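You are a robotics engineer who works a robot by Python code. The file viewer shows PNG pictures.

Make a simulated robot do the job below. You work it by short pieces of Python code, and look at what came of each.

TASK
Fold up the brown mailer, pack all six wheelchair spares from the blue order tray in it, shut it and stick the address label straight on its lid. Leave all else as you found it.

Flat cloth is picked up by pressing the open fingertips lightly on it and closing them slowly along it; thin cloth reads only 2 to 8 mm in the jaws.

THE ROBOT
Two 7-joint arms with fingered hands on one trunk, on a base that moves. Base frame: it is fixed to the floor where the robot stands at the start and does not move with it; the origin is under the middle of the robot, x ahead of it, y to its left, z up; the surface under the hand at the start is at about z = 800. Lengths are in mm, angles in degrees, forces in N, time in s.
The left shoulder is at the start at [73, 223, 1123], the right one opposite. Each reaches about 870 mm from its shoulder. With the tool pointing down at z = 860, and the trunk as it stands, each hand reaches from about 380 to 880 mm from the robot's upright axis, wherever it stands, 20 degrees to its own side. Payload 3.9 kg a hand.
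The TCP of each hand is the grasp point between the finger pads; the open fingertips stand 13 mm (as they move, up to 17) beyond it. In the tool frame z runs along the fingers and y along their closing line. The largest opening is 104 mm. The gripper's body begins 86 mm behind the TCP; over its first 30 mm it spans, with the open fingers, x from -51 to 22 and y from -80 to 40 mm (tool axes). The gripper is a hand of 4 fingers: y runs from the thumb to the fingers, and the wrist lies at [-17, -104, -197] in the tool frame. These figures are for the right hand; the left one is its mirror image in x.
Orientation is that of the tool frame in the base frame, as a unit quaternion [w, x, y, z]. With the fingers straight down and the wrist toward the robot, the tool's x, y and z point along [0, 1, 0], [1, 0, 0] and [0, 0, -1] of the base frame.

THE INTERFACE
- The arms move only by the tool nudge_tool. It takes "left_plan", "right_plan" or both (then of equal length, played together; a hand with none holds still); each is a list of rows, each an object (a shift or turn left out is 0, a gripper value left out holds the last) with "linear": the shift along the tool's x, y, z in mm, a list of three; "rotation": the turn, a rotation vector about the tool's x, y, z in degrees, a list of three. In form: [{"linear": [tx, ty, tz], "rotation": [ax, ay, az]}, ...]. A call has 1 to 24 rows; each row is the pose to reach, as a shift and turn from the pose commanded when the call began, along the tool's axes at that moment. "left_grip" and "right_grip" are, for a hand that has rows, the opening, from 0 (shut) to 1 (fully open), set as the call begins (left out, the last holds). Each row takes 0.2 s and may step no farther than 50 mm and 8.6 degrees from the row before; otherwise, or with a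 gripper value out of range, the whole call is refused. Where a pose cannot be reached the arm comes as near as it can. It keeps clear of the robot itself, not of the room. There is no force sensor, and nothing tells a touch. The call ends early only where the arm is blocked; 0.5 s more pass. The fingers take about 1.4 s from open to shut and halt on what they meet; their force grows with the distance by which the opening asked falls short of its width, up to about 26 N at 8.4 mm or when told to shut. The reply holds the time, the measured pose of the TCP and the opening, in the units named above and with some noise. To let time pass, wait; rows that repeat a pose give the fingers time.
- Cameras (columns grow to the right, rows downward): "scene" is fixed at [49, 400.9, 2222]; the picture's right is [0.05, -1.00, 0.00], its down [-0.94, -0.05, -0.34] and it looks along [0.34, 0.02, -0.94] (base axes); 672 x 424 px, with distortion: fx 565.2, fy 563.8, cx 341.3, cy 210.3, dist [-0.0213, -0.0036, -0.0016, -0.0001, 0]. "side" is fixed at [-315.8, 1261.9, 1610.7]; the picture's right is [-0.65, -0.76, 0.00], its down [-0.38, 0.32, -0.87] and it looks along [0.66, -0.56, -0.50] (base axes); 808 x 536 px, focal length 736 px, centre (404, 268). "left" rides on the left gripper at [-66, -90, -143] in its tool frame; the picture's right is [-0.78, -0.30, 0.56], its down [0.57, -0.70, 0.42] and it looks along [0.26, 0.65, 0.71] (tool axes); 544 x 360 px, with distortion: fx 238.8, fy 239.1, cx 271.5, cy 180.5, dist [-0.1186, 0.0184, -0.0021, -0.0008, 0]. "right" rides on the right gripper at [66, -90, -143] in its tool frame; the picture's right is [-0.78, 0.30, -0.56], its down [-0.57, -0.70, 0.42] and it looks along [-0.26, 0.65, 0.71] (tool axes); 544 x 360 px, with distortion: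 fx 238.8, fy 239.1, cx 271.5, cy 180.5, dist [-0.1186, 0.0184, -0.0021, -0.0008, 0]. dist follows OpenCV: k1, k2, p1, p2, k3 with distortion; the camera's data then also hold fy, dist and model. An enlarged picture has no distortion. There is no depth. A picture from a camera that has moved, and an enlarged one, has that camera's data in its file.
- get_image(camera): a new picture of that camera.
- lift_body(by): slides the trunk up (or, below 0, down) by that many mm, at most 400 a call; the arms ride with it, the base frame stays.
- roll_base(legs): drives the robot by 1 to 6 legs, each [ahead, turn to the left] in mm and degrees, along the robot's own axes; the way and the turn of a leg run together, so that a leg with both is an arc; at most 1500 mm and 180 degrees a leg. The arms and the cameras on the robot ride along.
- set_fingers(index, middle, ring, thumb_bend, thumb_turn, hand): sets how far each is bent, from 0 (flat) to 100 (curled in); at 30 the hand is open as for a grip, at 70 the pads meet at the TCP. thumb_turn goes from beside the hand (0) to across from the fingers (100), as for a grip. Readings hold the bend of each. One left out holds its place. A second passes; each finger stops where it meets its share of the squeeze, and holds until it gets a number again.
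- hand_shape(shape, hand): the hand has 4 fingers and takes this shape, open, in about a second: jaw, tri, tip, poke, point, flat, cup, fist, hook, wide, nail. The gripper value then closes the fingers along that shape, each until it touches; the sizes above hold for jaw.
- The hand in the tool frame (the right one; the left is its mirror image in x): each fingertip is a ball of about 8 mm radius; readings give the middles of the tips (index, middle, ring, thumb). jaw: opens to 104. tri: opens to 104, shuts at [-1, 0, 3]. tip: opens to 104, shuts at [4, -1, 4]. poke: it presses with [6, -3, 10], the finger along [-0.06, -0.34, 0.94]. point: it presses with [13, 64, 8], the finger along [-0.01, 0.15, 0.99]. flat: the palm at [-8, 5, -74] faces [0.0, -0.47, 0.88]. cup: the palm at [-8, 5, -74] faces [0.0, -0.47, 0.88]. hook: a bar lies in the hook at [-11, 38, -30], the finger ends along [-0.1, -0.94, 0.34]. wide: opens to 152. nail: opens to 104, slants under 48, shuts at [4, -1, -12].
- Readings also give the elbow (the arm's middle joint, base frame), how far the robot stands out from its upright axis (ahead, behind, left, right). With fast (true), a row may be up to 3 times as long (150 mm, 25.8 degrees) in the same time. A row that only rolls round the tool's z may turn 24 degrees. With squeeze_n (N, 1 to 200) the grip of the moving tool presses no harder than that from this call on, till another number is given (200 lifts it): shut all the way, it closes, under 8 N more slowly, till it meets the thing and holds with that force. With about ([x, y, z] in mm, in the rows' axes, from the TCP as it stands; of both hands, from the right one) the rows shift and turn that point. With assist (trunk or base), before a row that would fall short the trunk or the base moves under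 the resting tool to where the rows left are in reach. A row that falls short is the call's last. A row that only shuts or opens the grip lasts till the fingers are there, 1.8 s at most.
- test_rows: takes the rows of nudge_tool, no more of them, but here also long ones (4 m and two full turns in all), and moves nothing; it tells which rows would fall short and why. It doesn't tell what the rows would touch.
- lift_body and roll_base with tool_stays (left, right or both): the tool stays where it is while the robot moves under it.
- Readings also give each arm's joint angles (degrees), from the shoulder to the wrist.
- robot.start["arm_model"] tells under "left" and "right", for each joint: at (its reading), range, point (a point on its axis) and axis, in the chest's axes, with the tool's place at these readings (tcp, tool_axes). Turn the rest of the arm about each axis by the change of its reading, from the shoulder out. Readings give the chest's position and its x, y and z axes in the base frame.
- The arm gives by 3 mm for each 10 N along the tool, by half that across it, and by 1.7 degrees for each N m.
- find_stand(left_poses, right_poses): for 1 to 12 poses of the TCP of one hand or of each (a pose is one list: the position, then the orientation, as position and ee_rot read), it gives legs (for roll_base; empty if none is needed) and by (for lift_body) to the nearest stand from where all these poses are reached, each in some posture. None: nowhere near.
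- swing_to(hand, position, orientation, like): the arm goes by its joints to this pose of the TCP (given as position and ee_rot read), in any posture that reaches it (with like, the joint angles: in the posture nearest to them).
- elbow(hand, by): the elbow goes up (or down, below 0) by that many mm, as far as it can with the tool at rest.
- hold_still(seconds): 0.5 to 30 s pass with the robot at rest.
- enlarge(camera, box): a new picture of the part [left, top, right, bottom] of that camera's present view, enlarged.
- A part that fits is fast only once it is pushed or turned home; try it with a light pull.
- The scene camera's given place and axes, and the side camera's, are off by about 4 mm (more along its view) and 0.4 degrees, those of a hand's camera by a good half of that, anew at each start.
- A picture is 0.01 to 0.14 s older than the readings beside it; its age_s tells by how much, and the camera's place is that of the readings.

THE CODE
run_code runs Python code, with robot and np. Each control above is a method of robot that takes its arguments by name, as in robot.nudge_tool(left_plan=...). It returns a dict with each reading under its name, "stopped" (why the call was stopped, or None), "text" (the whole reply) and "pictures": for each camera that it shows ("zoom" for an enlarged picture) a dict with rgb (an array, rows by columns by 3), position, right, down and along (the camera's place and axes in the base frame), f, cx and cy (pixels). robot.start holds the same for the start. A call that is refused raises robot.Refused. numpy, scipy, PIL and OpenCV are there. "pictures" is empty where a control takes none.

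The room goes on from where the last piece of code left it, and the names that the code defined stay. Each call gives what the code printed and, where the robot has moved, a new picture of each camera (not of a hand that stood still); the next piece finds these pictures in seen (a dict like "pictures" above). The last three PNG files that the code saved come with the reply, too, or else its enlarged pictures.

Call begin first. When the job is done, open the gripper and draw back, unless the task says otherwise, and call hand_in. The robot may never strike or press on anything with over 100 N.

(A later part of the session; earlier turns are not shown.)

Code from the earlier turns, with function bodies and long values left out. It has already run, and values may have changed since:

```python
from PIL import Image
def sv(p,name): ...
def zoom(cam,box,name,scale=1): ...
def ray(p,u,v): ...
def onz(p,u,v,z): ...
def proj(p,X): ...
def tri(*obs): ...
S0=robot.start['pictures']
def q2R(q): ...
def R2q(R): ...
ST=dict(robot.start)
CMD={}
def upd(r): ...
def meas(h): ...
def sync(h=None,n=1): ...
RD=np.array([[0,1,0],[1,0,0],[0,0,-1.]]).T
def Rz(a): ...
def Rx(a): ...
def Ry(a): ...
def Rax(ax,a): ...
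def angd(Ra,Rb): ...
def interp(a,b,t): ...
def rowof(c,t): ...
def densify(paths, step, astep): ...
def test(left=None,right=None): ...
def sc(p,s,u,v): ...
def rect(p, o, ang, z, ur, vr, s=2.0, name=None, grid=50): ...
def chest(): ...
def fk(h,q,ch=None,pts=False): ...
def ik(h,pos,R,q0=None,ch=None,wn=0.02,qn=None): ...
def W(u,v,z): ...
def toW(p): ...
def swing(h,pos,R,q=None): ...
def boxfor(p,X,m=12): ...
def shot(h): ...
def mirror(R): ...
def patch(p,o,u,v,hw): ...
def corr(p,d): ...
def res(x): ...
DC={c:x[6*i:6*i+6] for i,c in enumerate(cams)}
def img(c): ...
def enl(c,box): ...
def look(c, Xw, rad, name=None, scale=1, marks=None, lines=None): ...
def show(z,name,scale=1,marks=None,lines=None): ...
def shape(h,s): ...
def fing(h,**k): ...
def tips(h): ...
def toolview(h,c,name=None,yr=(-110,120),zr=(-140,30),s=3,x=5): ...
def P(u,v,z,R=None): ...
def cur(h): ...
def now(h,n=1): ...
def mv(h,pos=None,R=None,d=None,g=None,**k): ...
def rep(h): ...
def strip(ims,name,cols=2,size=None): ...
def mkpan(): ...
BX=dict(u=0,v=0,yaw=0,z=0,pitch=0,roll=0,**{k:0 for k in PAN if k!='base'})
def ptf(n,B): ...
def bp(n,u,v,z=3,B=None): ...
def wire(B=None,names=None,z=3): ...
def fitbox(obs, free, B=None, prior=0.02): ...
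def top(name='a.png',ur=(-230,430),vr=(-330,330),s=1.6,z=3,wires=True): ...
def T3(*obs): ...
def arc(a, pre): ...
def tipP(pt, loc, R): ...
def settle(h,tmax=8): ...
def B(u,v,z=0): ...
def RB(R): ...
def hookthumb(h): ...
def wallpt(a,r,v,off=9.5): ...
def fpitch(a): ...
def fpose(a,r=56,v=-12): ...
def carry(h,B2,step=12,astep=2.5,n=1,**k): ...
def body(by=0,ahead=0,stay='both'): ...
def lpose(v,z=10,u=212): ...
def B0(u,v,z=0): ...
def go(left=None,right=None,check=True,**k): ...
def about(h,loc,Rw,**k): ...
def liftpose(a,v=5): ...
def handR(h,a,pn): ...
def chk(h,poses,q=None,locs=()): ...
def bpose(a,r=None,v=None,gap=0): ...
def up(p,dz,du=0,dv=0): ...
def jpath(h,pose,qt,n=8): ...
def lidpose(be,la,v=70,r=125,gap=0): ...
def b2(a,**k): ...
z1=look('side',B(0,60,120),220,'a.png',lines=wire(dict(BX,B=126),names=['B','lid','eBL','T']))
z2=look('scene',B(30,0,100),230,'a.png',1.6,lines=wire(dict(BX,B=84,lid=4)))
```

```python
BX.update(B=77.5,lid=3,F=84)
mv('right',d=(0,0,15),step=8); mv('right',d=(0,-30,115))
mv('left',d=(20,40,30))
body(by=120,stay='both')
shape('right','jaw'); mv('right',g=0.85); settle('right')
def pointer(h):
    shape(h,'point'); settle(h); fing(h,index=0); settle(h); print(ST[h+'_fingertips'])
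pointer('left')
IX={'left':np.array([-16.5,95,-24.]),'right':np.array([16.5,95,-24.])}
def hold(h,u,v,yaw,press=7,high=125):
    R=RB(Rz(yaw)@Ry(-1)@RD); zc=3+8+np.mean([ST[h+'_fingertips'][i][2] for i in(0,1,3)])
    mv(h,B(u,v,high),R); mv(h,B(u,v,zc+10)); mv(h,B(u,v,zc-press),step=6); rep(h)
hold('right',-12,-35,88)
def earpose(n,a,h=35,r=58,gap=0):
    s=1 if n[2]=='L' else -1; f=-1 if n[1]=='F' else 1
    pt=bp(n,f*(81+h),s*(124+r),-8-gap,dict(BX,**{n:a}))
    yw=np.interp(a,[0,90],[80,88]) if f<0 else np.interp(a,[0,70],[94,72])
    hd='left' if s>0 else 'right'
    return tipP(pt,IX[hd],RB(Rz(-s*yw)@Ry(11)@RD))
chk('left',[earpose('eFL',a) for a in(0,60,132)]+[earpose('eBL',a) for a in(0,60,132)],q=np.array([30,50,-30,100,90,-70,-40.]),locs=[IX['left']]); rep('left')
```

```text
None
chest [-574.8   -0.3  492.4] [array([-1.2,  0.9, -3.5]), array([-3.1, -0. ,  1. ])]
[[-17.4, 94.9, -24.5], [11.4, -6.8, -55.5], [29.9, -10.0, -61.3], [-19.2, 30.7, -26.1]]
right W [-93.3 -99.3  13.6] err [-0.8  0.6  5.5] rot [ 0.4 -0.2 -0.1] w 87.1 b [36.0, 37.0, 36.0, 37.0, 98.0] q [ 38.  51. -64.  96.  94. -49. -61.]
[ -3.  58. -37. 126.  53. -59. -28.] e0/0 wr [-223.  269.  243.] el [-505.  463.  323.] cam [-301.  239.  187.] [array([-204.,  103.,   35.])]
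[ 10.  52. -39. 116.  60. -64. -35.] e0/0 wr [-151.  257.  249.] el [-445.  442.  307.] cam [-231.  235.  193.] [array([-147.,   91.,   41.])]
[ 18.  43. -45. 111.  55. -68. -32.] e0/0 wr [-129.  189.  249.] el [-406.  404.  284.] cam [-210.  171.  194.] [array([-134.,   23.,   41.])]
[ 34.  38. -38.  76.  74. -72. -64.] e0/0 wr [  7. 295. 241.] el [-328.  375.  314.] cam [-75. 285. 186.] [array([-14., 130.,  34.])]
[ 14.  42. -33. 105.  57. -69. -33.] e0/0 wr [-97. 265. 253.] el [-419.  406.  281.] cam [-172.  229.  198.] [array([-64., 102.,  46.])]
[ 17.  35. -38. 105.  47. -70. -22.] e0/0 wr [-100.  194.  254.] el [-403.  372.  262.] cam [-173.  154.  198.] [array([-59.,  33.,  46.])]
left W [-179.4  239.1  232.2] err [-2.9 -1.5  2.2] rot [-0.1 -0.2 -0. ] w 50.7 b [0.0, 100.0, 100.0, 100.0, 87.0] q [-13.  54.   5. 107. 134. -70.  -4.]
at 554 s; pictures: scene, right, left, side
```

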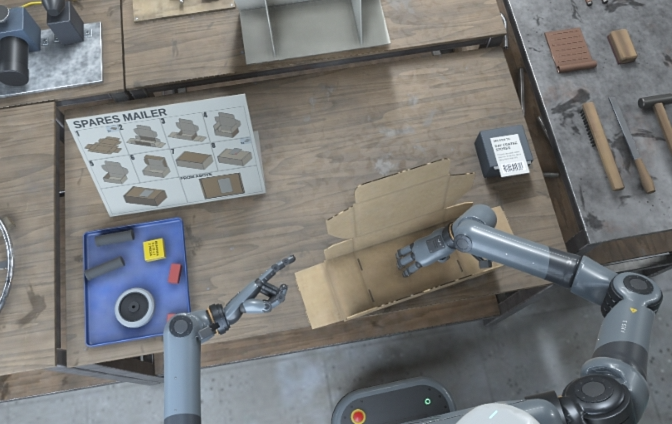

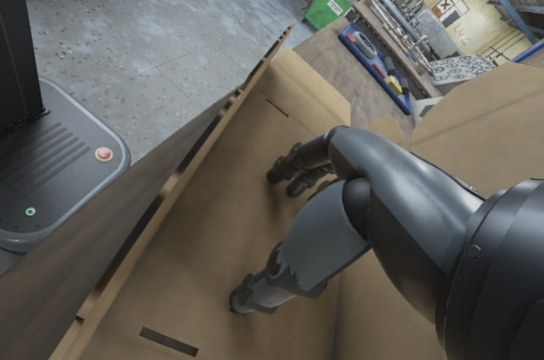

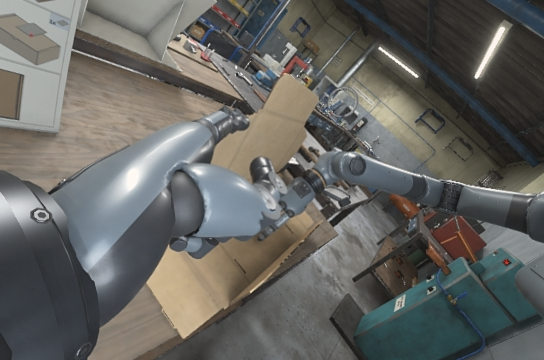

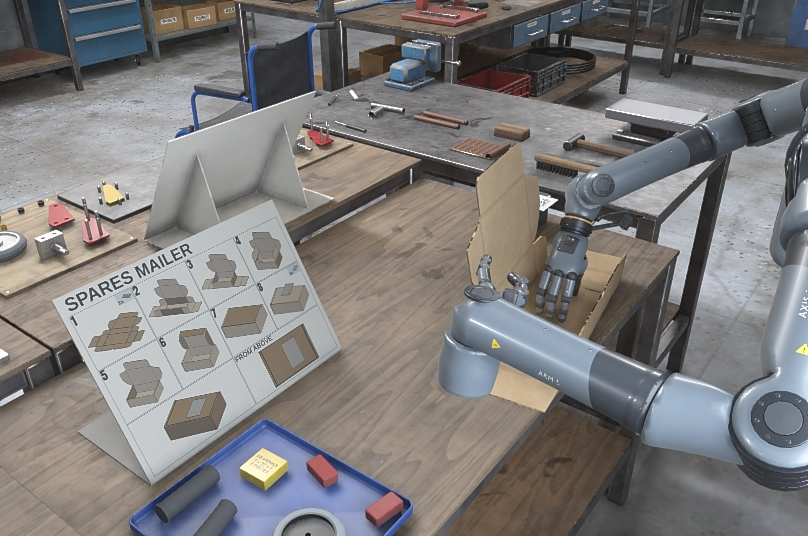

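```python
def ear(n,peak=133,back=60):
    s=1 if n[2]=='L' else -1; h='left' if s>0 else 'right'
    p0=earpose(n,0,gap=10); G=lambda L,**k: go(**{h:L},quiet=True,**k)
    G([up(p0,90,0,s*70),up(p0,25,0,s*35),p0])
    G([earpose(n,a) for a in list(range(0,peak-5,8))+[peak-3,peak,peak]]); rep(h)
    z=look('scene',B(0,s*110,40),110); a=show(z,None,1,lines=wire(dict(BX,**{n:peak}),names=[n,n[1],'base']))
    G([earpose(n,a) for a in range(peak-12,back,-14)])
    G(up(CMD[h],90,0,s*75))
    BX[n]=90
    z=look('scene',B(0,s*110,40),110); b=show(z,None,1,lines=wire(names=[n,n[1],'base']))
    strip([a,b],'a.png',cols=1); return z
z=ear('eBL')
```

```text
left W [-87.  127.3  42.6] err [-0.9 -0.5  1.8] rot [-0.3  0.1  0.1] w 56.2 b [0.0, 100.0, 100.0, 100.0, 87.0] q [ 19.  38. -41. 105.  49. -68. -20.]
at 566 s; pictures: scene, left, side, a.png
```

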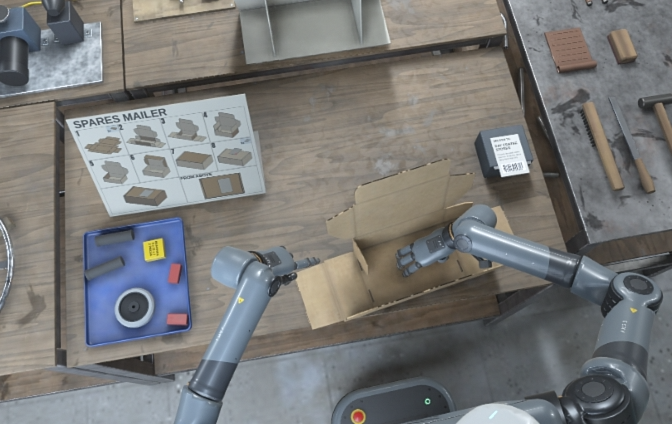

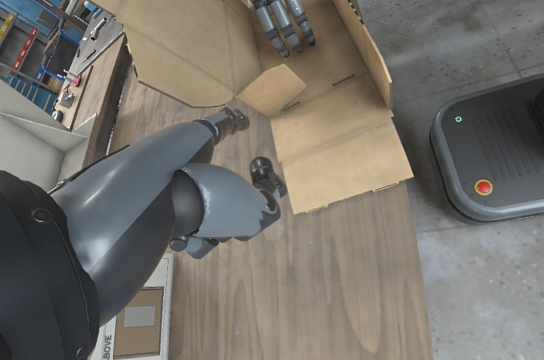

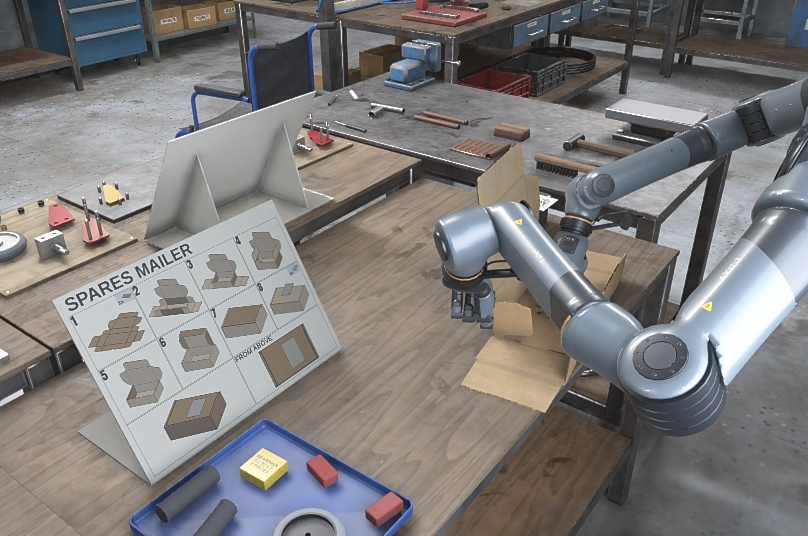

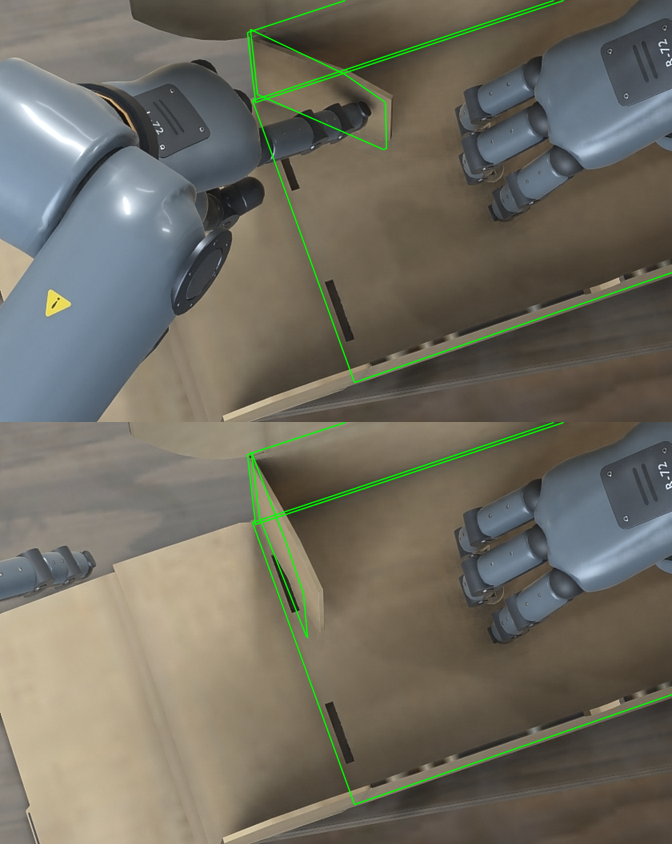

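```python
BX['eBL']=99
z=ear('eFL',peak=124)
```

```text
left W [-130.8  128.9   37.4] err [ 0.8 -0.7  0.9] rot [ 0.  -0.1  0.2] w 51.2 b [0.0, 100.0, 100.0, 100.0, 87.0] q [ 15.  41. -42. 111.  55. -70. -34.]
at 575 s; pictures: scene, left, side, a.png
```

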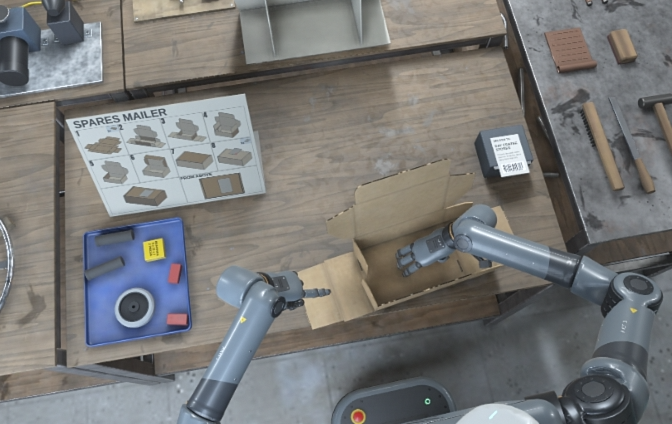

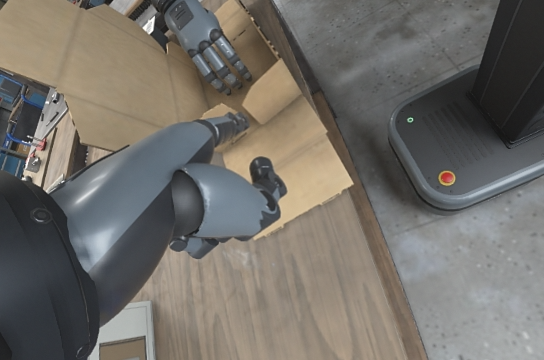

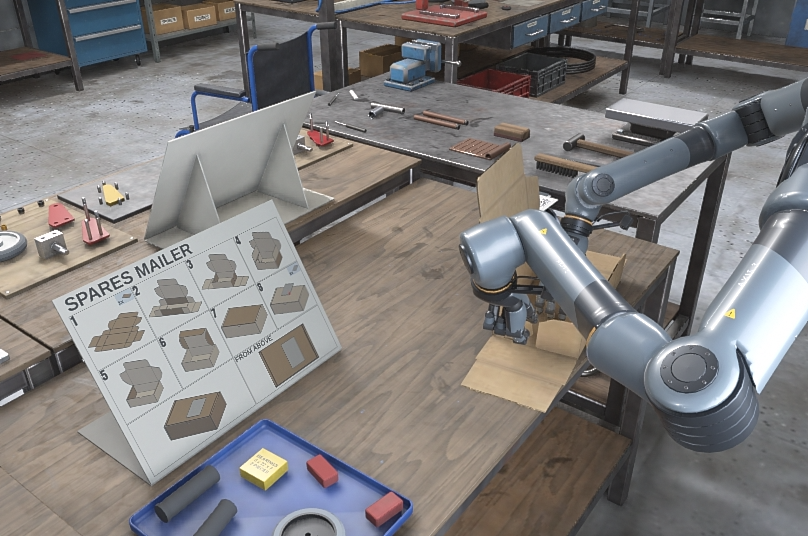

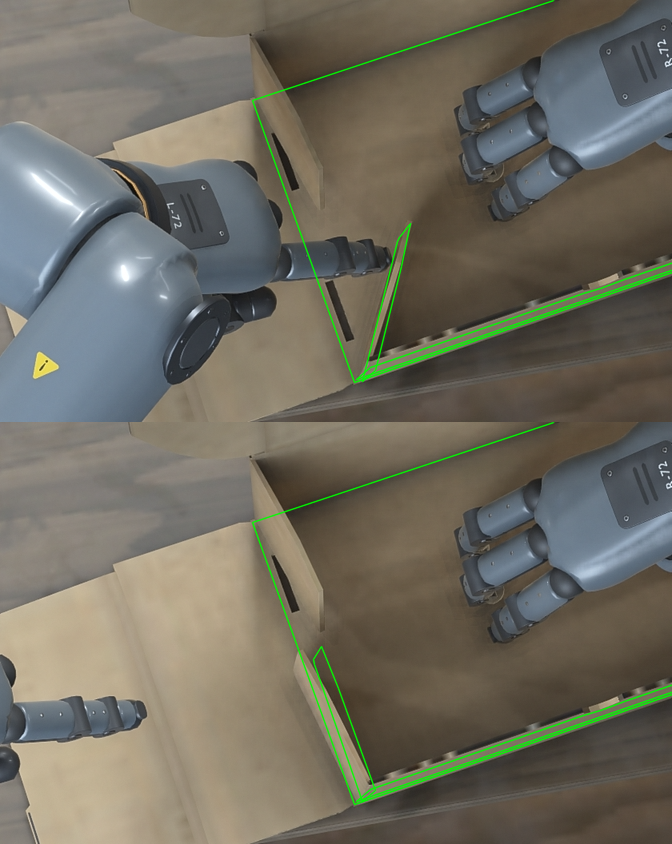

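```python
def ear2(n,peak):
    s=1 if n[2]=='L' else -1; h='left' if s>0 else 'right'; G=lambda L,**k: go(**{h:L},quiet=True,**k)
    G([up(earpose(n,68),60,0,s*50),earpose(n,68)])
    G([earpose(n,a) for a in list(range(74,peak-5,8))+[peak-3,peak,peak]])
    G([earpose(n,a) for a in range(peak-12,60,-14)]); G(up(CMD[h],90,0,s*75))
def earout(n,a0,a1):
    s=1 if n[2]=='L' else -1; h='left' if s>0 else 'right'; f=-1 if n[1]=='F' else 1; G=lambda L,**k: go(**{h:L},quiet=True,**k)
    def ps(a,gap=0): return tipP(bp(n,f*(81+58),s*(124+56),3+9.5+gap,dict(BX,**{n:a})),IX[h],RB(Rz(-s*80)@Ry(42)@RD))
    G([up(ps(a0,7),70),ps(a0,7)]); G([ps(a0),ps(a1),ps(a1)],step=4); G([ps(a1,9),up(ps(a1,9),70)])
ear2('eFL',129)
earout('eBL',99,89.5); mv('left',d=(0,110,10))
BX.update(eFL=90,eBL=90)
z=look('scene',B(0,110,40),100,'a.png',1.5,lines=wire(names=['eFL','eBL','F','B','base']))
```

```text
at 588 s; pictures: scene, left, side, a.png
```

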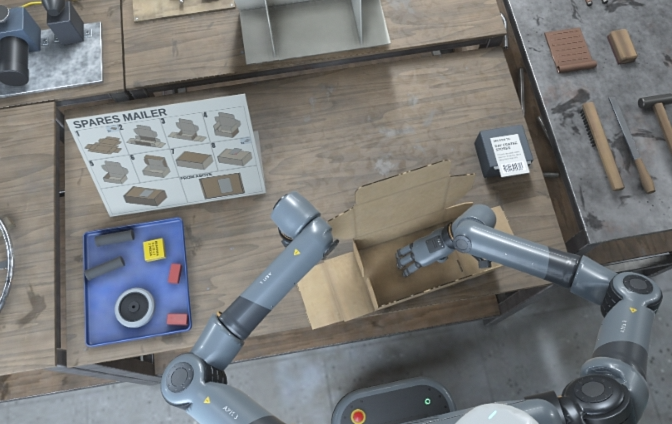

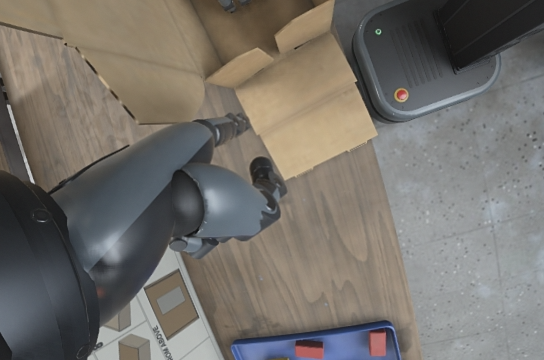

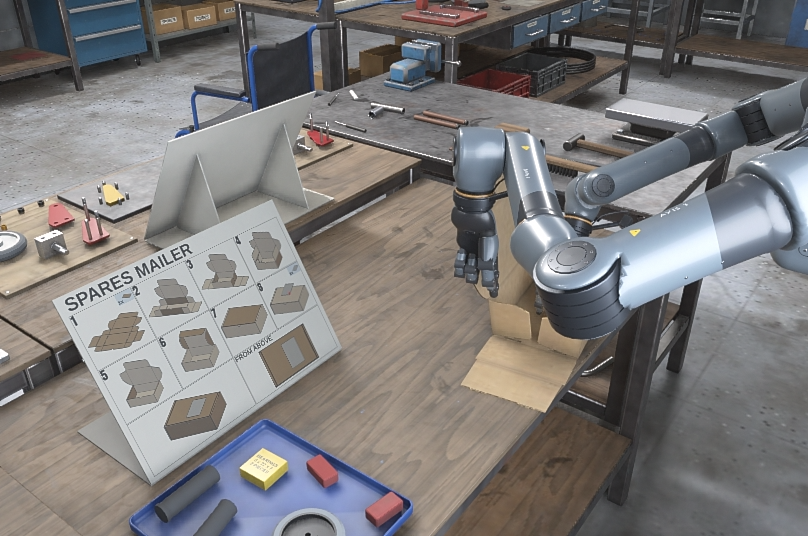

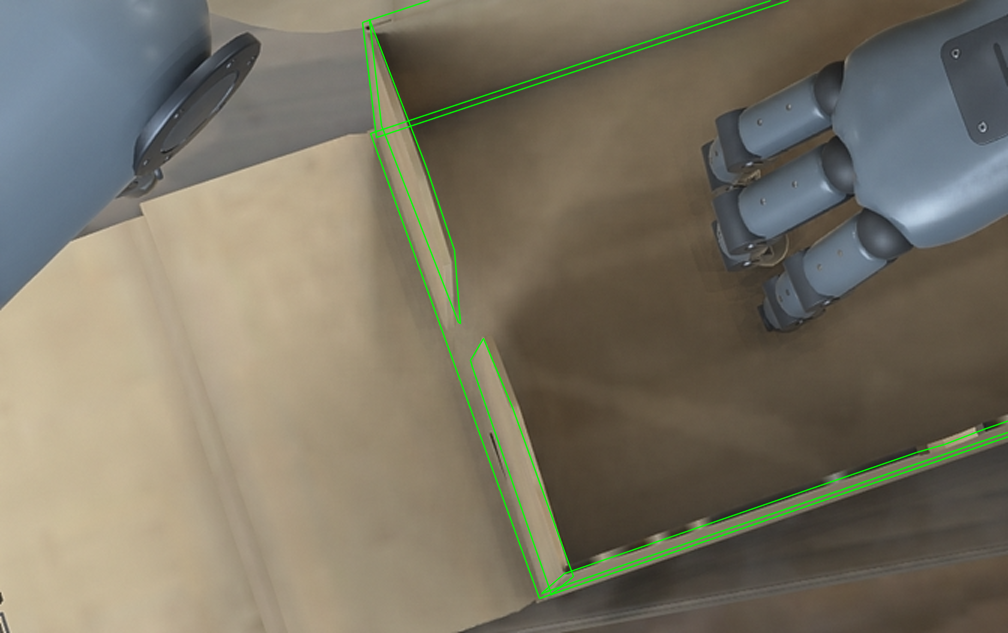

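```python
mv('right',d=(0,0,15),step=8); mv('right',d=(0,0,110)); mv('right',d=(10,-220,20))
shape('left','jaw'); mv('left',B(-12,200,140),RB(Rz(-88)@RD),g=0.85); settle('left')
pointer('right')
hold('left',-12,35,-88)
z=ear('eBR',peak=128)
Image.open('a.png').save('b.png')
z=ear('eFR',peak=129)
```

```text
[[17.1, 95.1, -23.9], [-10.6, -7.6, -55.9], [-30.1, -10.6, -61.7], [19.2, 29.7, -27.0]]
left W [-103.1  -33.3   14.6] err [-0.8 -2.7  6.8] rot [-0.3 -0.   0. ] w 88.5 b [36.0, 36.0, 36.0, 35.0, 98.0] q [ 28.  27. -56.  95.  55. -52. -28.]
Traceback (most recent call last):
  File "code79", line 6, in <module>
    z=ear('eBR',peak=128)
  File "code76", line 5, in ear
    G([up(p0,90,0,s*70),up(p0,25,0,s*35),p0])
    ~^^^^^^^^^^^^^^^^^^^^^^^^^^^^^^^^^^^^^^^^
  File "code76", line 4, in <lambda>
    p0=earpose(n,0,gap=10); G=lambda L,**k: go(**{h:L},quiet=True,**k)
                                            ~~^^^^^^^^^^^^^^^^^^^^^^^^
  File "code51", line 12, in go
    if 'fall short' in t or 'every row' not in t: raise RuntimeError(t.split('\n')[0])
                                                  ^^^^^^^^^^^^^^^^^^^^^^^^^^^^^^^^^^^^
RuntimeError: right hand would fall short: row 1, 2, 3 (row 1: the arm is stretched; short by 20.0 mm and 1.0 degrees; the last pose is in reach with the trunk moved by -100.0 mm; with assist the robot looks for a place from which the rows are in reach)
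at 605 s; pictures: scene, right, left, side
```

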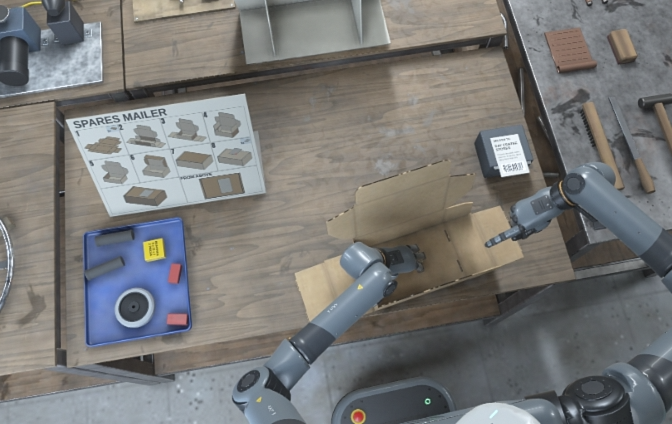

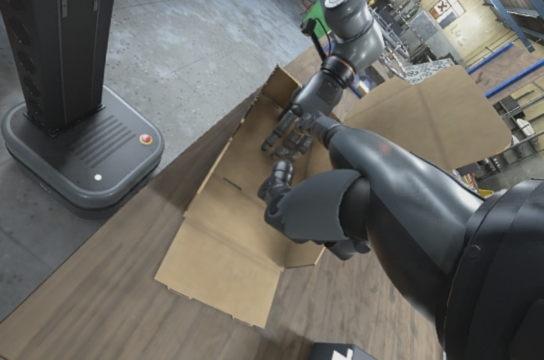

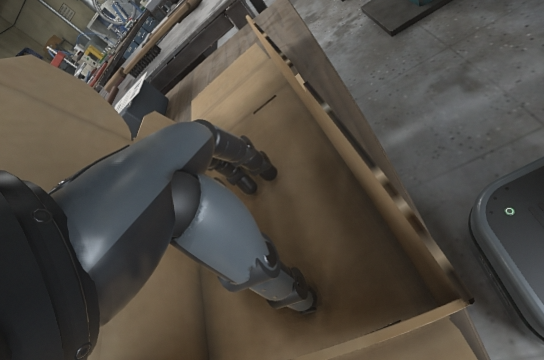

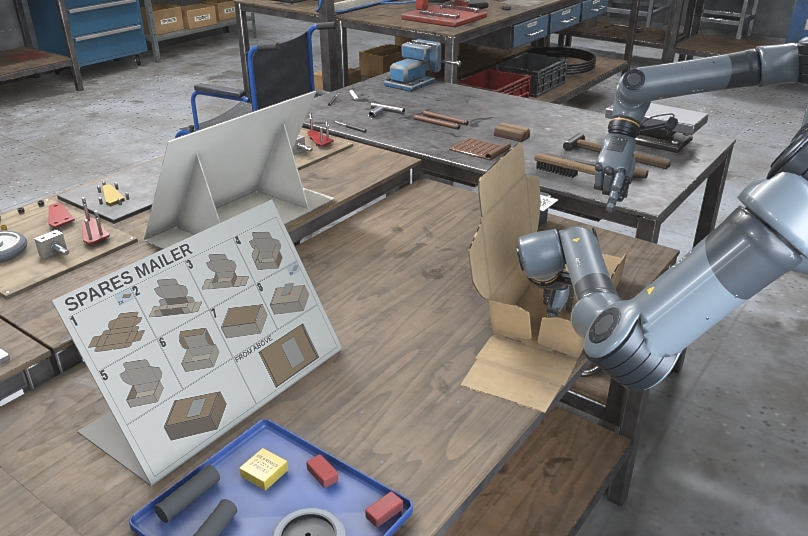

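```python
r=upd(robot.lift_body(by=-70,tool_stays='both')); sync('right'); rep('left')
zs=look('scene',(160,-375,60),90,'a.png',1.5)
p0=corr(S0['right'],DC['right']); show(p0,'b.png',2)
```

```text
left W [-103.2  -33.    14.9] err [-0.9 -2.5  7.1] rot [-0.4 -0.2  0. ] w 88.8 b [36.0, 36.0, 36.0, 36.0, 98.0] q [ 30.  30. -53. 104.  55. -60. -22.]
at 607 s; pictures: scene, side, a.png, b.png
```

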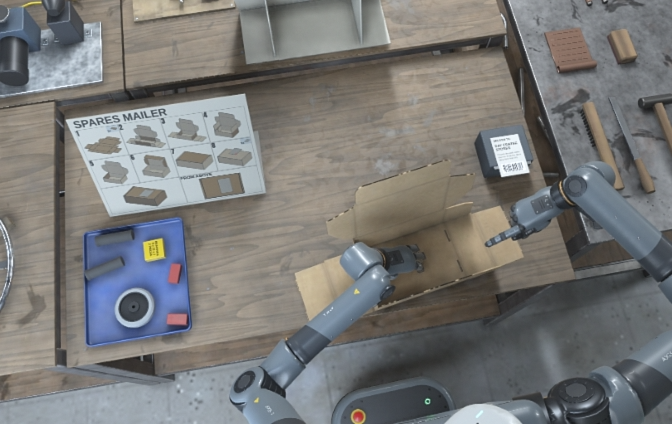

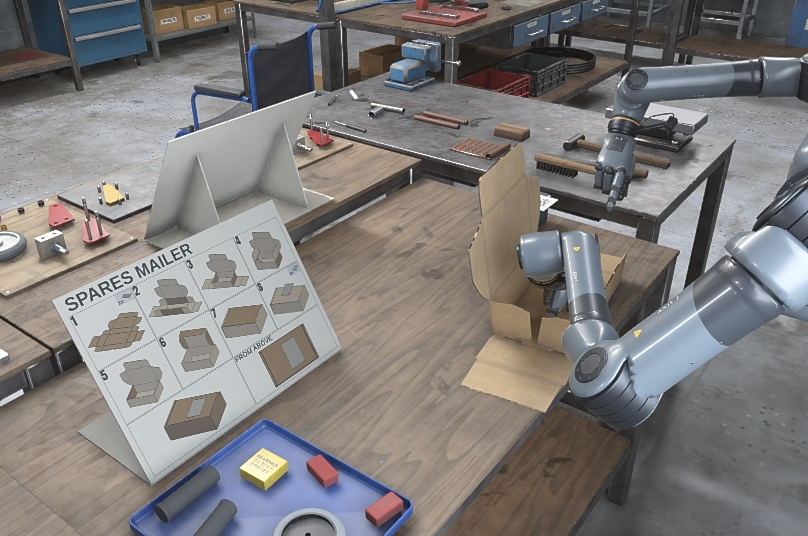

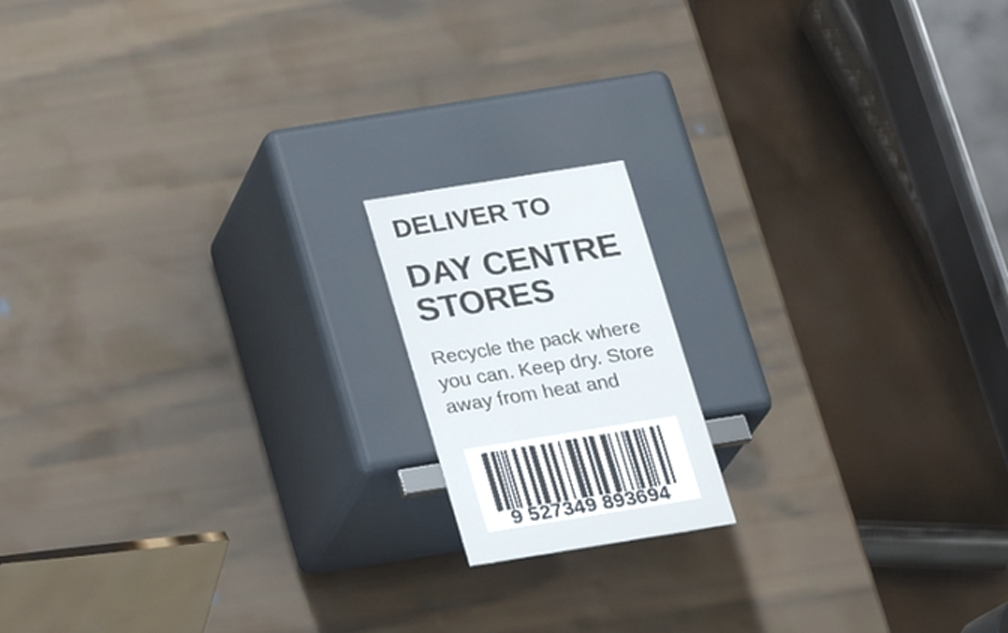

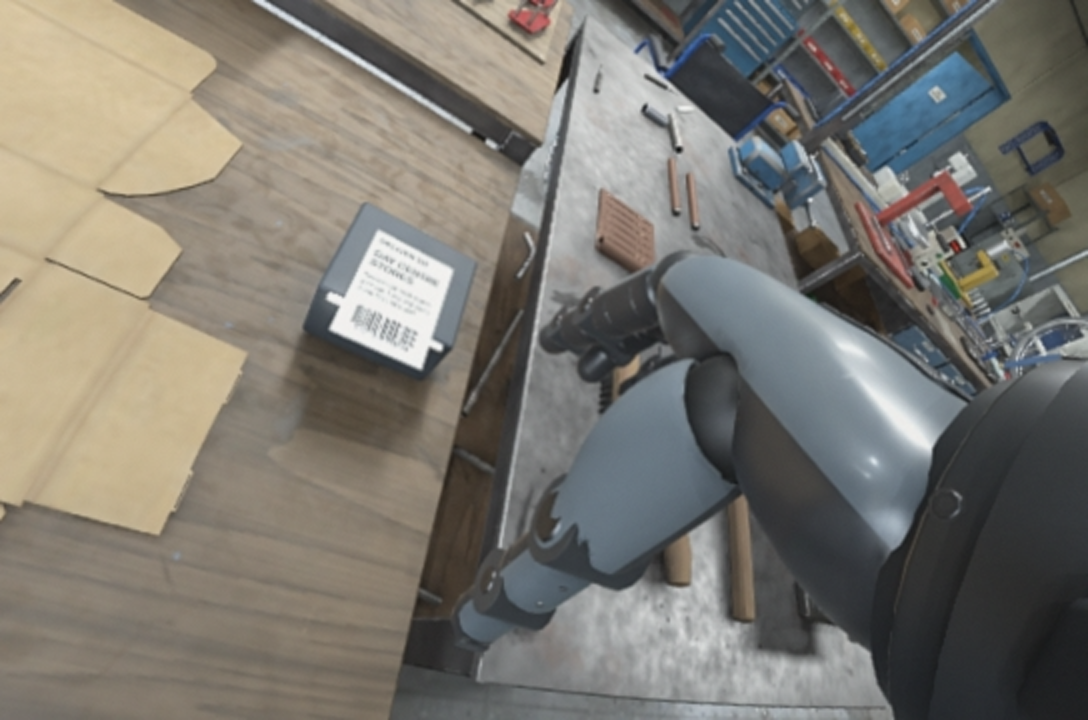

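```python
LAB=[T3((zs,1.5,*a),(p0,2,*b)) for a,b in (((363,200),(379,229)),((624,161),(454,268)),((735,523),(421,369)),((469,566),(329,330)))]
for l in LAB: print(l)
def earpose(n,a,h=35,r=58,gap=0):
    s=1 if n[2]=='L' else -1; f=-1 if n[1]=='F' else 1
    pt=bp(n,f*(81+h),s*(124+r),-8-gap,dict(BX,**{n:a}))
    yw=np.interp(a,[0,90],[80,84]) if f<0 else np.interp(a,[0,70],[76,66])
    hd='left' if s>0 else 'right'
    return tipP(pt,IX[hd],RB(Rz(-s*yw)@Ry(14)@RD))
chk('right',[up(earpose('eBR',0,gap=10),90,0,-70),up(earpose('eBR',0,gap=10),25,0,-35),earpose('eBR',0,gap=10)],locs=[IX['right'],[-38,32,-28]])
```

```text
(array([ 195.5, -340.6,   79.1]), [1.3, 1.3])
(array([ 190.6, -413.6,   84.3]), [0.8, 0.8])
(array([  78.8, -411.5,   83. ]), [1.1, 1.1])
(array([  82.5, -338.3,   77.1]), [1.0, 1.0])
[ 58.  63. -55.  61. 105. -80. -77.] e0/0 wr [  64. -453.  337.] el [-283. -425.  390.] cam [ -18. -443.  282.] [array([  47., -299.,  121.]), array([  95., -364.,  141.])]
[ 54.  57. -57.  61. 103. -73. -76.] e0/0 wr [  64. -418.  272.] el [-277. -410.  361.] cam [ -18. -408.  217.] [array([  47., -264.,   56.]), array([  95., -329.,   76.])]
[ 53.  54. -59.  62. 101. -70. -73.] e0/0 wr [  64. -383.  247.] el [-273. -400.  349.] cam [ -18. -373.  192.] [array([  47., -229.,   31.]), array([  95., -294.,   51.])]
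at 607 s; pictures: none, as the robot has not moved
```

```python
def ear(n,peak=129,back=60):
    s=1 if n[2]=='L' else -1; h='left' if s>0 else 'right'
    p0=earpose(n,0,gap=10); G=lambda L,**k: go(**{h:L},quiet=True,**k)
    G([up(p0,125,-15,s*50),up(p0,65,0,s*22),up(p0,20,0,s*6),p0],step=20)
    G([earpose(n,a) for a in list(range(0,peak-5,8))+[peak-3,peak,peak]]); rep(h)
    z=look('scene',B(0,s*110,40),110); a=show(z,None,1,lines=wire(dict(BX,**{n:peak}),names=[n,n[1],'base']))
    G([earpose(n,a) for a in range(peak-12,back,-14)])
    G(up(CMD[h],100,0,s*70))
    BX[n]=90
    return a
a1=ear('eBR',peak=127); a2=ear('eFR',peak=129)
z=look('scene',B(0,-110,40),110); b=show(z,None,1,lines=wire(names=['eBR','eFR','F','B','base']))
strip([a1,a2,b],'a.png',cols=2)
```

```text
right W [ -45.4 -253.6   45.4] err [ 0.1 -0.9 -1.2] rot [ 0.2  0.2 -0.1] w 54.1 b [0.0, 100.0, 100.0, 99.0, 87.0] q [ 41.  71. -57. 104.  90. -57. -37.]
right W [ -85.8 -259.7   39.5] err [-0.1 -0.2 -1.8] rot [-0.3 -0.1 -0.5] w 52.8 b [0.0, 100.0, 100.0, 99.0, 87.0] q [ 38.  74. -56. 110.  94. -60. -55.]
at 631 s; pictures: scene, right, side, a.png
```

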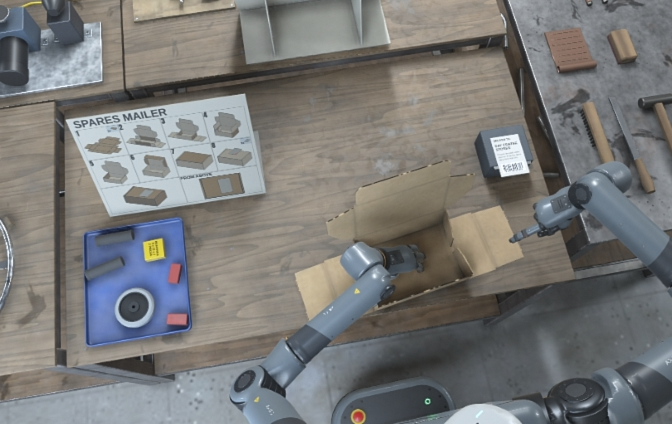

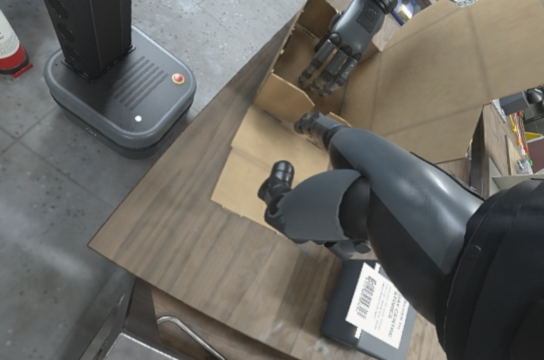

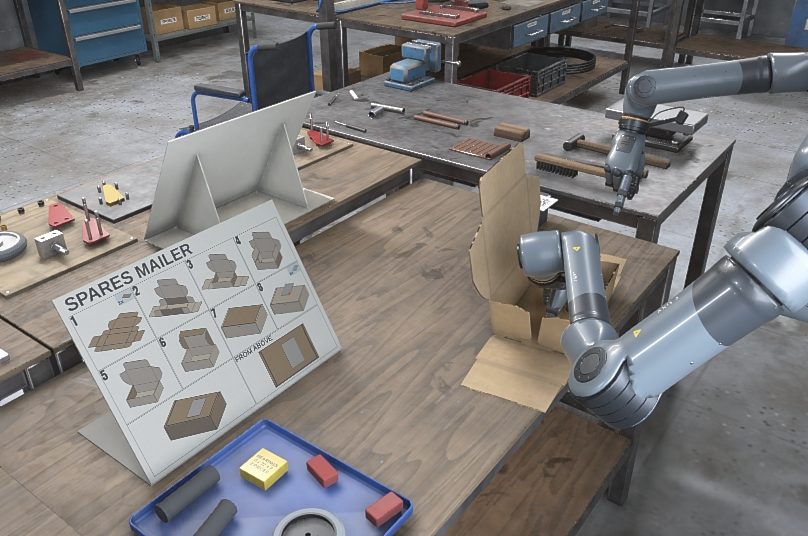

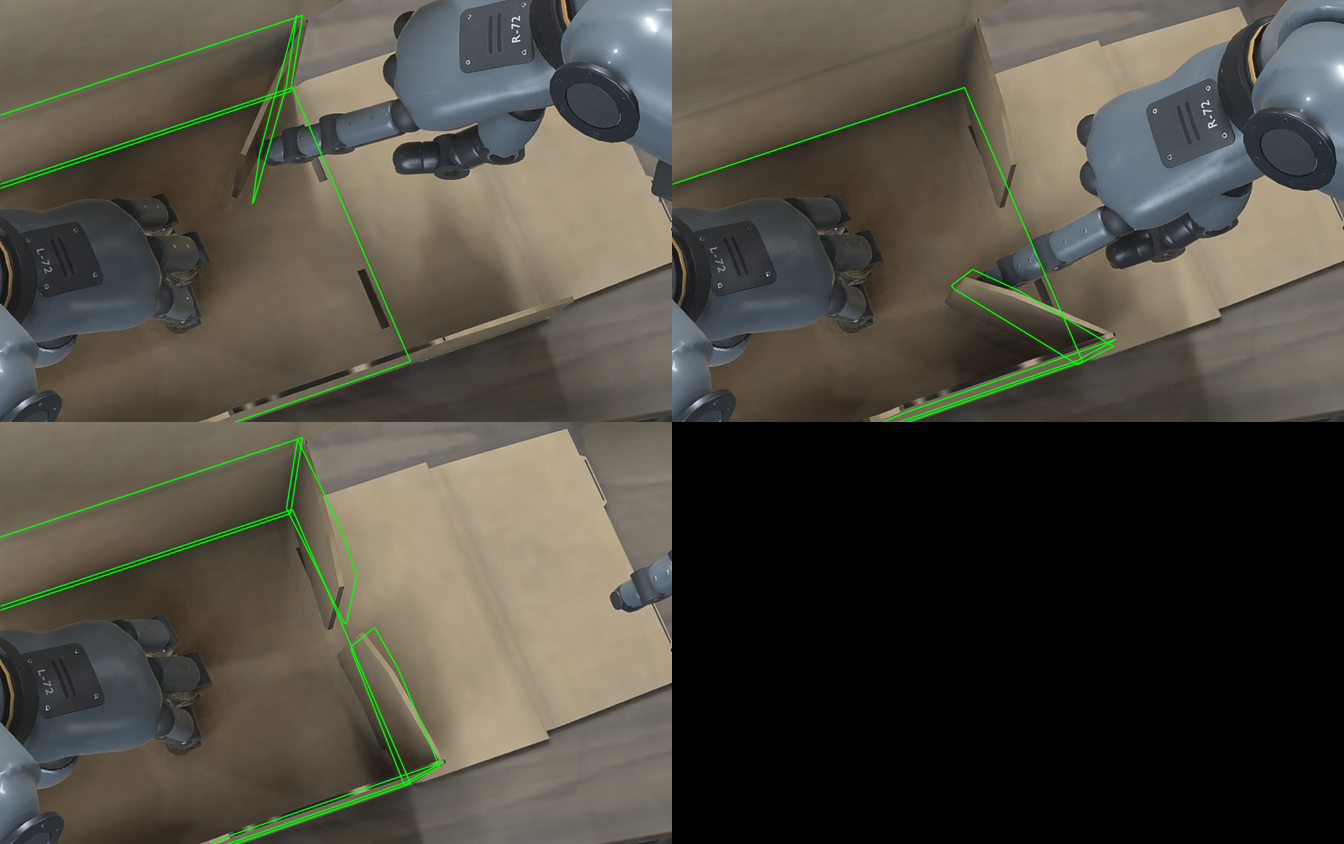

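```python
earout('eFR',97,89.5); earout('eBR',99,89.5)
def flappose(Bd,gap=0): return tipP(bp('fR',160.5+112,-172,-8-gap,dict(BX,B=Bd,lid=3.5,fR=3)),IX['right'],RB(Rz(76)@Ry(14)@RD))
p0=flappose(77,12)
go(right=[up(CMD['right'],40,-10,-100),up(p0,20,-10,-50),p0],quiet=True)
go(right=[flappose(a) for a in(77,79,81,83,85,86,87,87)],quiet=True)
go(right=[flappose(87,15),up(flappose(87,15),10,0,-50)],quiet=True)
mv('right',d=(-100,-30,0))
BX.update(B=86.5,lid=3.5)
z=look('scene',B(0,0,60),150,'a.png',1.6,lines=wire(names=['eBR','eFR','eBL','eFL','F','B','base','lid']))
```

```text
at 646 s; pictures: scene, right, side, a.png
```

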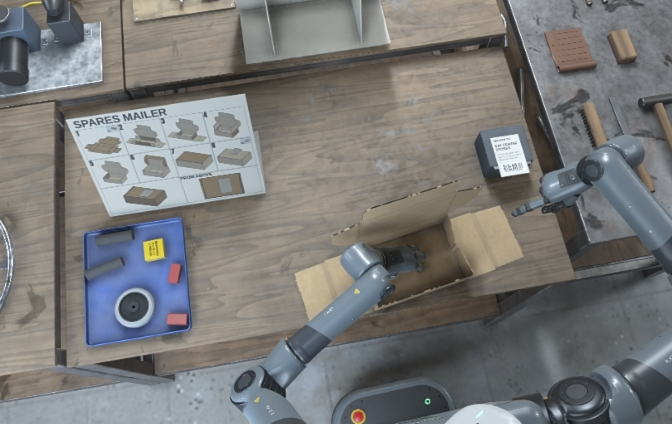

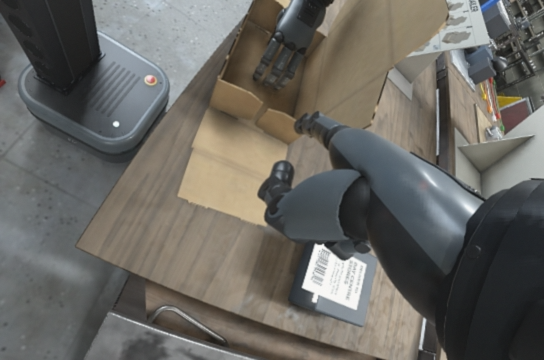

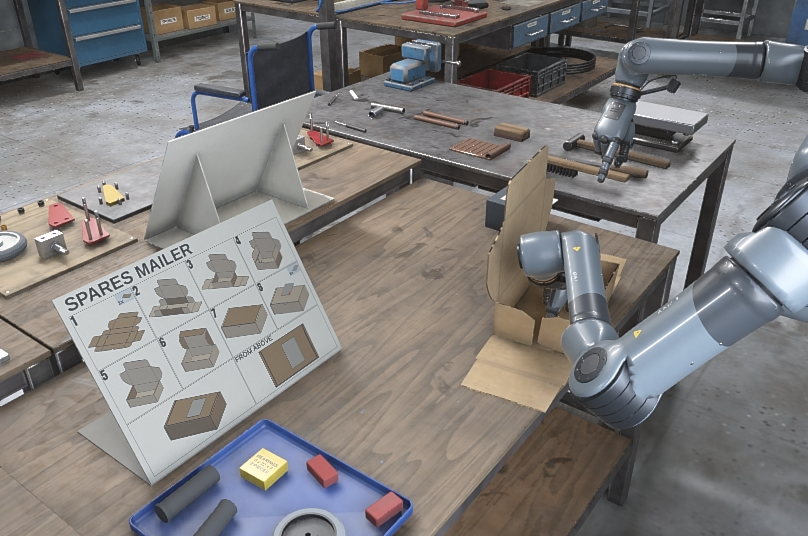

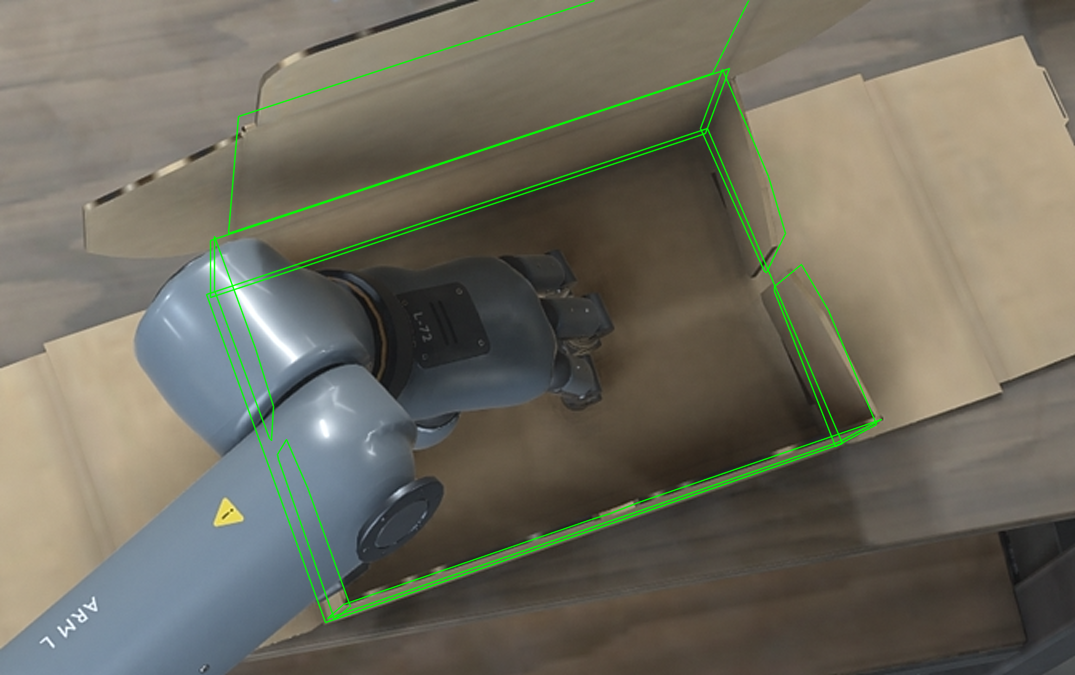

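```python
BX.update(B=88,F=85,eFR=94,eBR=93)
mv('left',d=(0,0,15),step=8); mv('left',d=(0,0,115)); mv('left',d=(0,200,10))
body(ahead=-35)
pointer('left')
RS=Ry(22)@RD
pl=B(77+22,252,8); pr=B(77+22,-252,8); print(pl,pr)
go(left=tipP(pl+[0,0,120],IX['left'],Rz(-10)@RS),right=tipP(pr+[0,0,120],IX['right'],Rz(10)@RS),quiet=True)
go(left=tipP(pl+[0,0,12],IX['left'],Rz(-10)@RS),right=tipP(pr+[0,0,12],IX['right'],Rz(10)@RS),quiet=True)
def two(pl,pr,**k): go(left=tipP(pl,IX['left'],Rz(-10)@RS),right=tipP(pr,IX['right'],Rz(10)@RS),quiet=True,**k); print(tips('left')[0],tips('right')[0])
pl[2]=pr[2]=6.5; two(pl,pr,step=5)
T=dict(BX,u=-148,v=-60,yaw=-1)
two(bp('base',77+6,252,6.5,T),bp('base',77+6,-252,6.5,T),step=8)
BX.update(u=-148,v=-60,yaw=-1)
z=look('scene',B(0,0,30),220,'a.png',1.6,lines=wire())
```

```text
None
chest [-608.6   -1.8  421.8] [array([-0.1,  0.4,  0.3]), array([0.6, 3.2, 0. ])]
[[-16.7, 96.1, -24.7], [10.6, -7.2, -56.1], [29.7, -9.8, -60.9], [-18.9, 29.4, -25.5]]
[-22.9 199.9   8. ] [  48.  -299.1    8. ]
[-22.  198.8   8.2] [  45.8 -296.5    5.9]
[-62.1 189.4   9.3] [ -63.7 -311.     9.3]
at 669 s; pictures: scene, right, left, side, a.png
```

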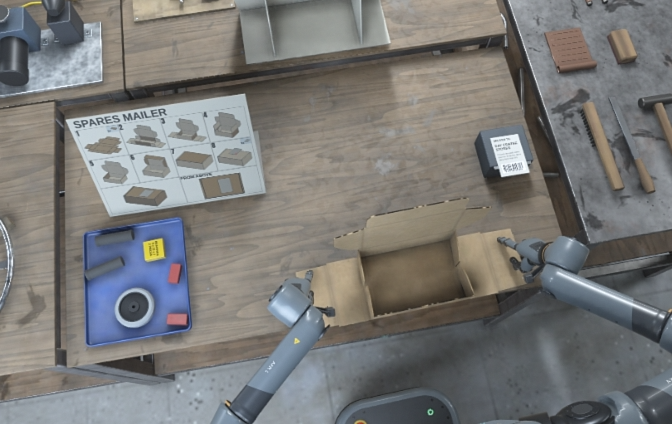

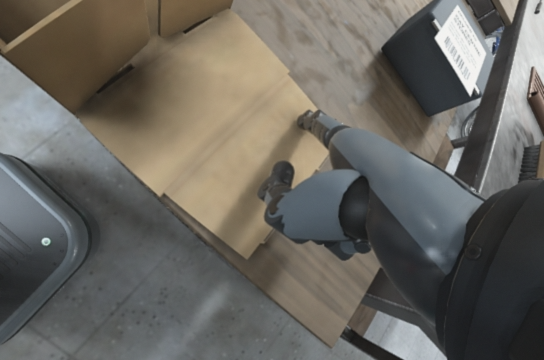

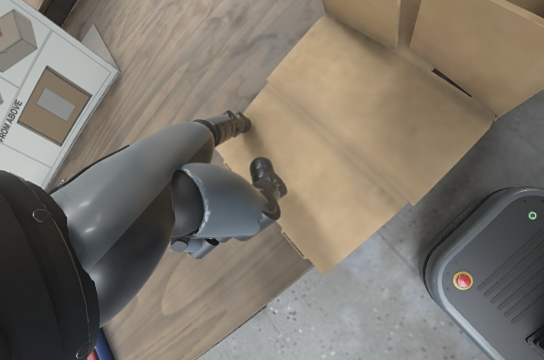

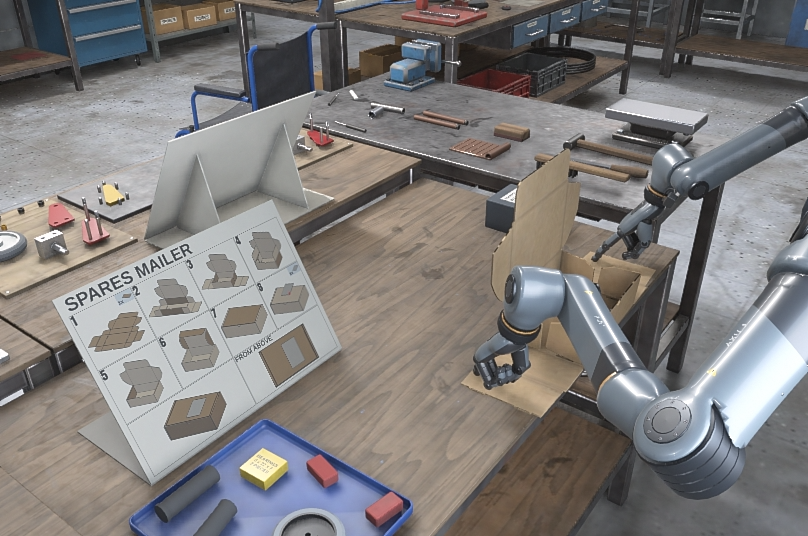

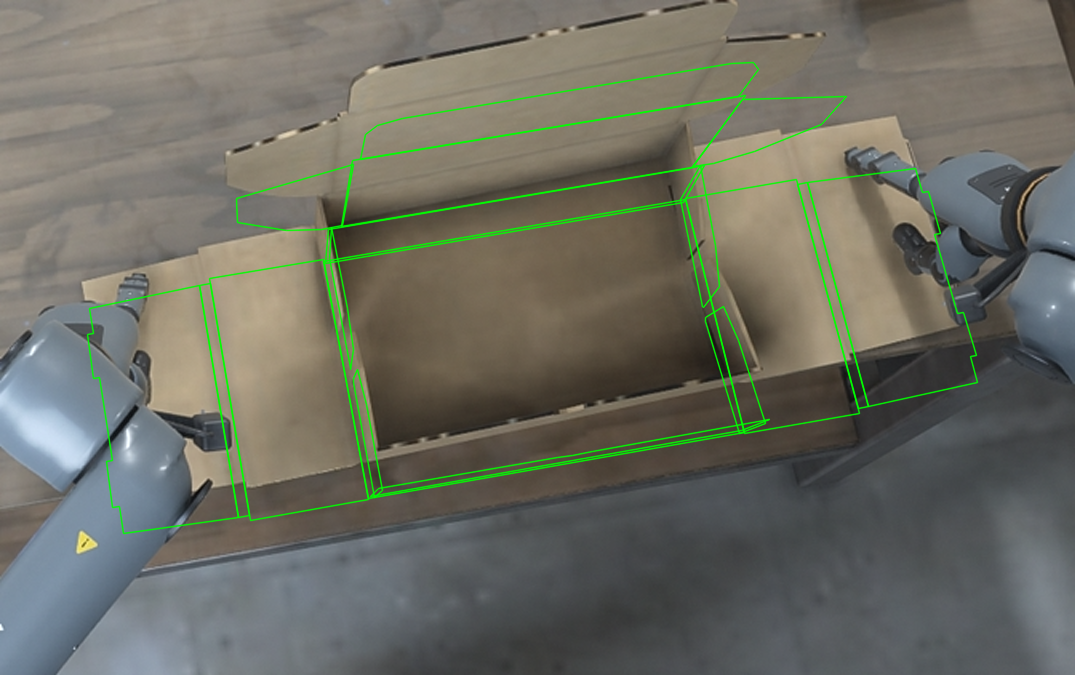

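```python
b=fitbox([(z,1.6,82,283,'IL',75.5,288,3),(z,1.6,896,117,'IR',75.5,-288,3),(z,1.6,199,248,'SL',82,205,3),(z,1.6,780,130,'SR',82,-205,3),(z,1.6,247,486,'SL',-82,205,3),(z,1.6,378,449,'F',-158.5,125,1.5),(z,1.6,760,368,'F',-158.5,-125,1.5),(z,1.6,688,122,'B',159,-125,1.5),(z,1.6,318,197,'B',159,125,1.5),(z,1.6,225,156,'fL',287,185,1.5),(z,1.6,823,35,'fR',287,-185,1.5)],['u','v','yaw','F','B','lid'])
BX.update(b)
go(left=up(CMD['left'],110),right=up(CMD['right'],130),quiet=True)
shape('right','jaw'); mv('right',g=0.45); settle('right')
mv('right',B(-82,10,125),RB(RD)); mv('right',B(-81,10,27),step=15); rep('right')
mv('right',g=0.0,squeeze_n=15); settle('right')
carry('right',dict(z=1)); carry('right',dict(u=-149,yaw=-1),n=3,step=6); carry('right',dict(z=0))
mv('right',g=0.45,squeeze_n=200); settle('right'); mv('right',d=(0,0,80),step=15); mv('right',d=(60,-120,20))
z=look('scene',B(0,0,30),220,'a.png',1.6,lines=wire())
```

```text
{'u': -119.3, 'v': -60.6, 'yaw': 1.0, 'F': 85.6, 'B': 90.7, 'lid': -2.2} res [-0.3 -0.6 -0.1 -0.6  0.5  0.4 -1.1  0.6  1.2  0.3 -1.7  0.3  0.6 -0.   0.6 -0.1 -0.1 -0.  -0.4 -0.3  0.8  0.1]
right W [-200.4  -50.7   29.5] err [0.1 1.3 2.5] rot [0.  0.3 0. ] w 46.7 b [52.0, 52.0, 51.0, 53.0, 100.0] q [ 12.  40. -64. 126.  -8. -83.  75.]
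at 689 s; pictures: scene, right, left, side, a.png
```

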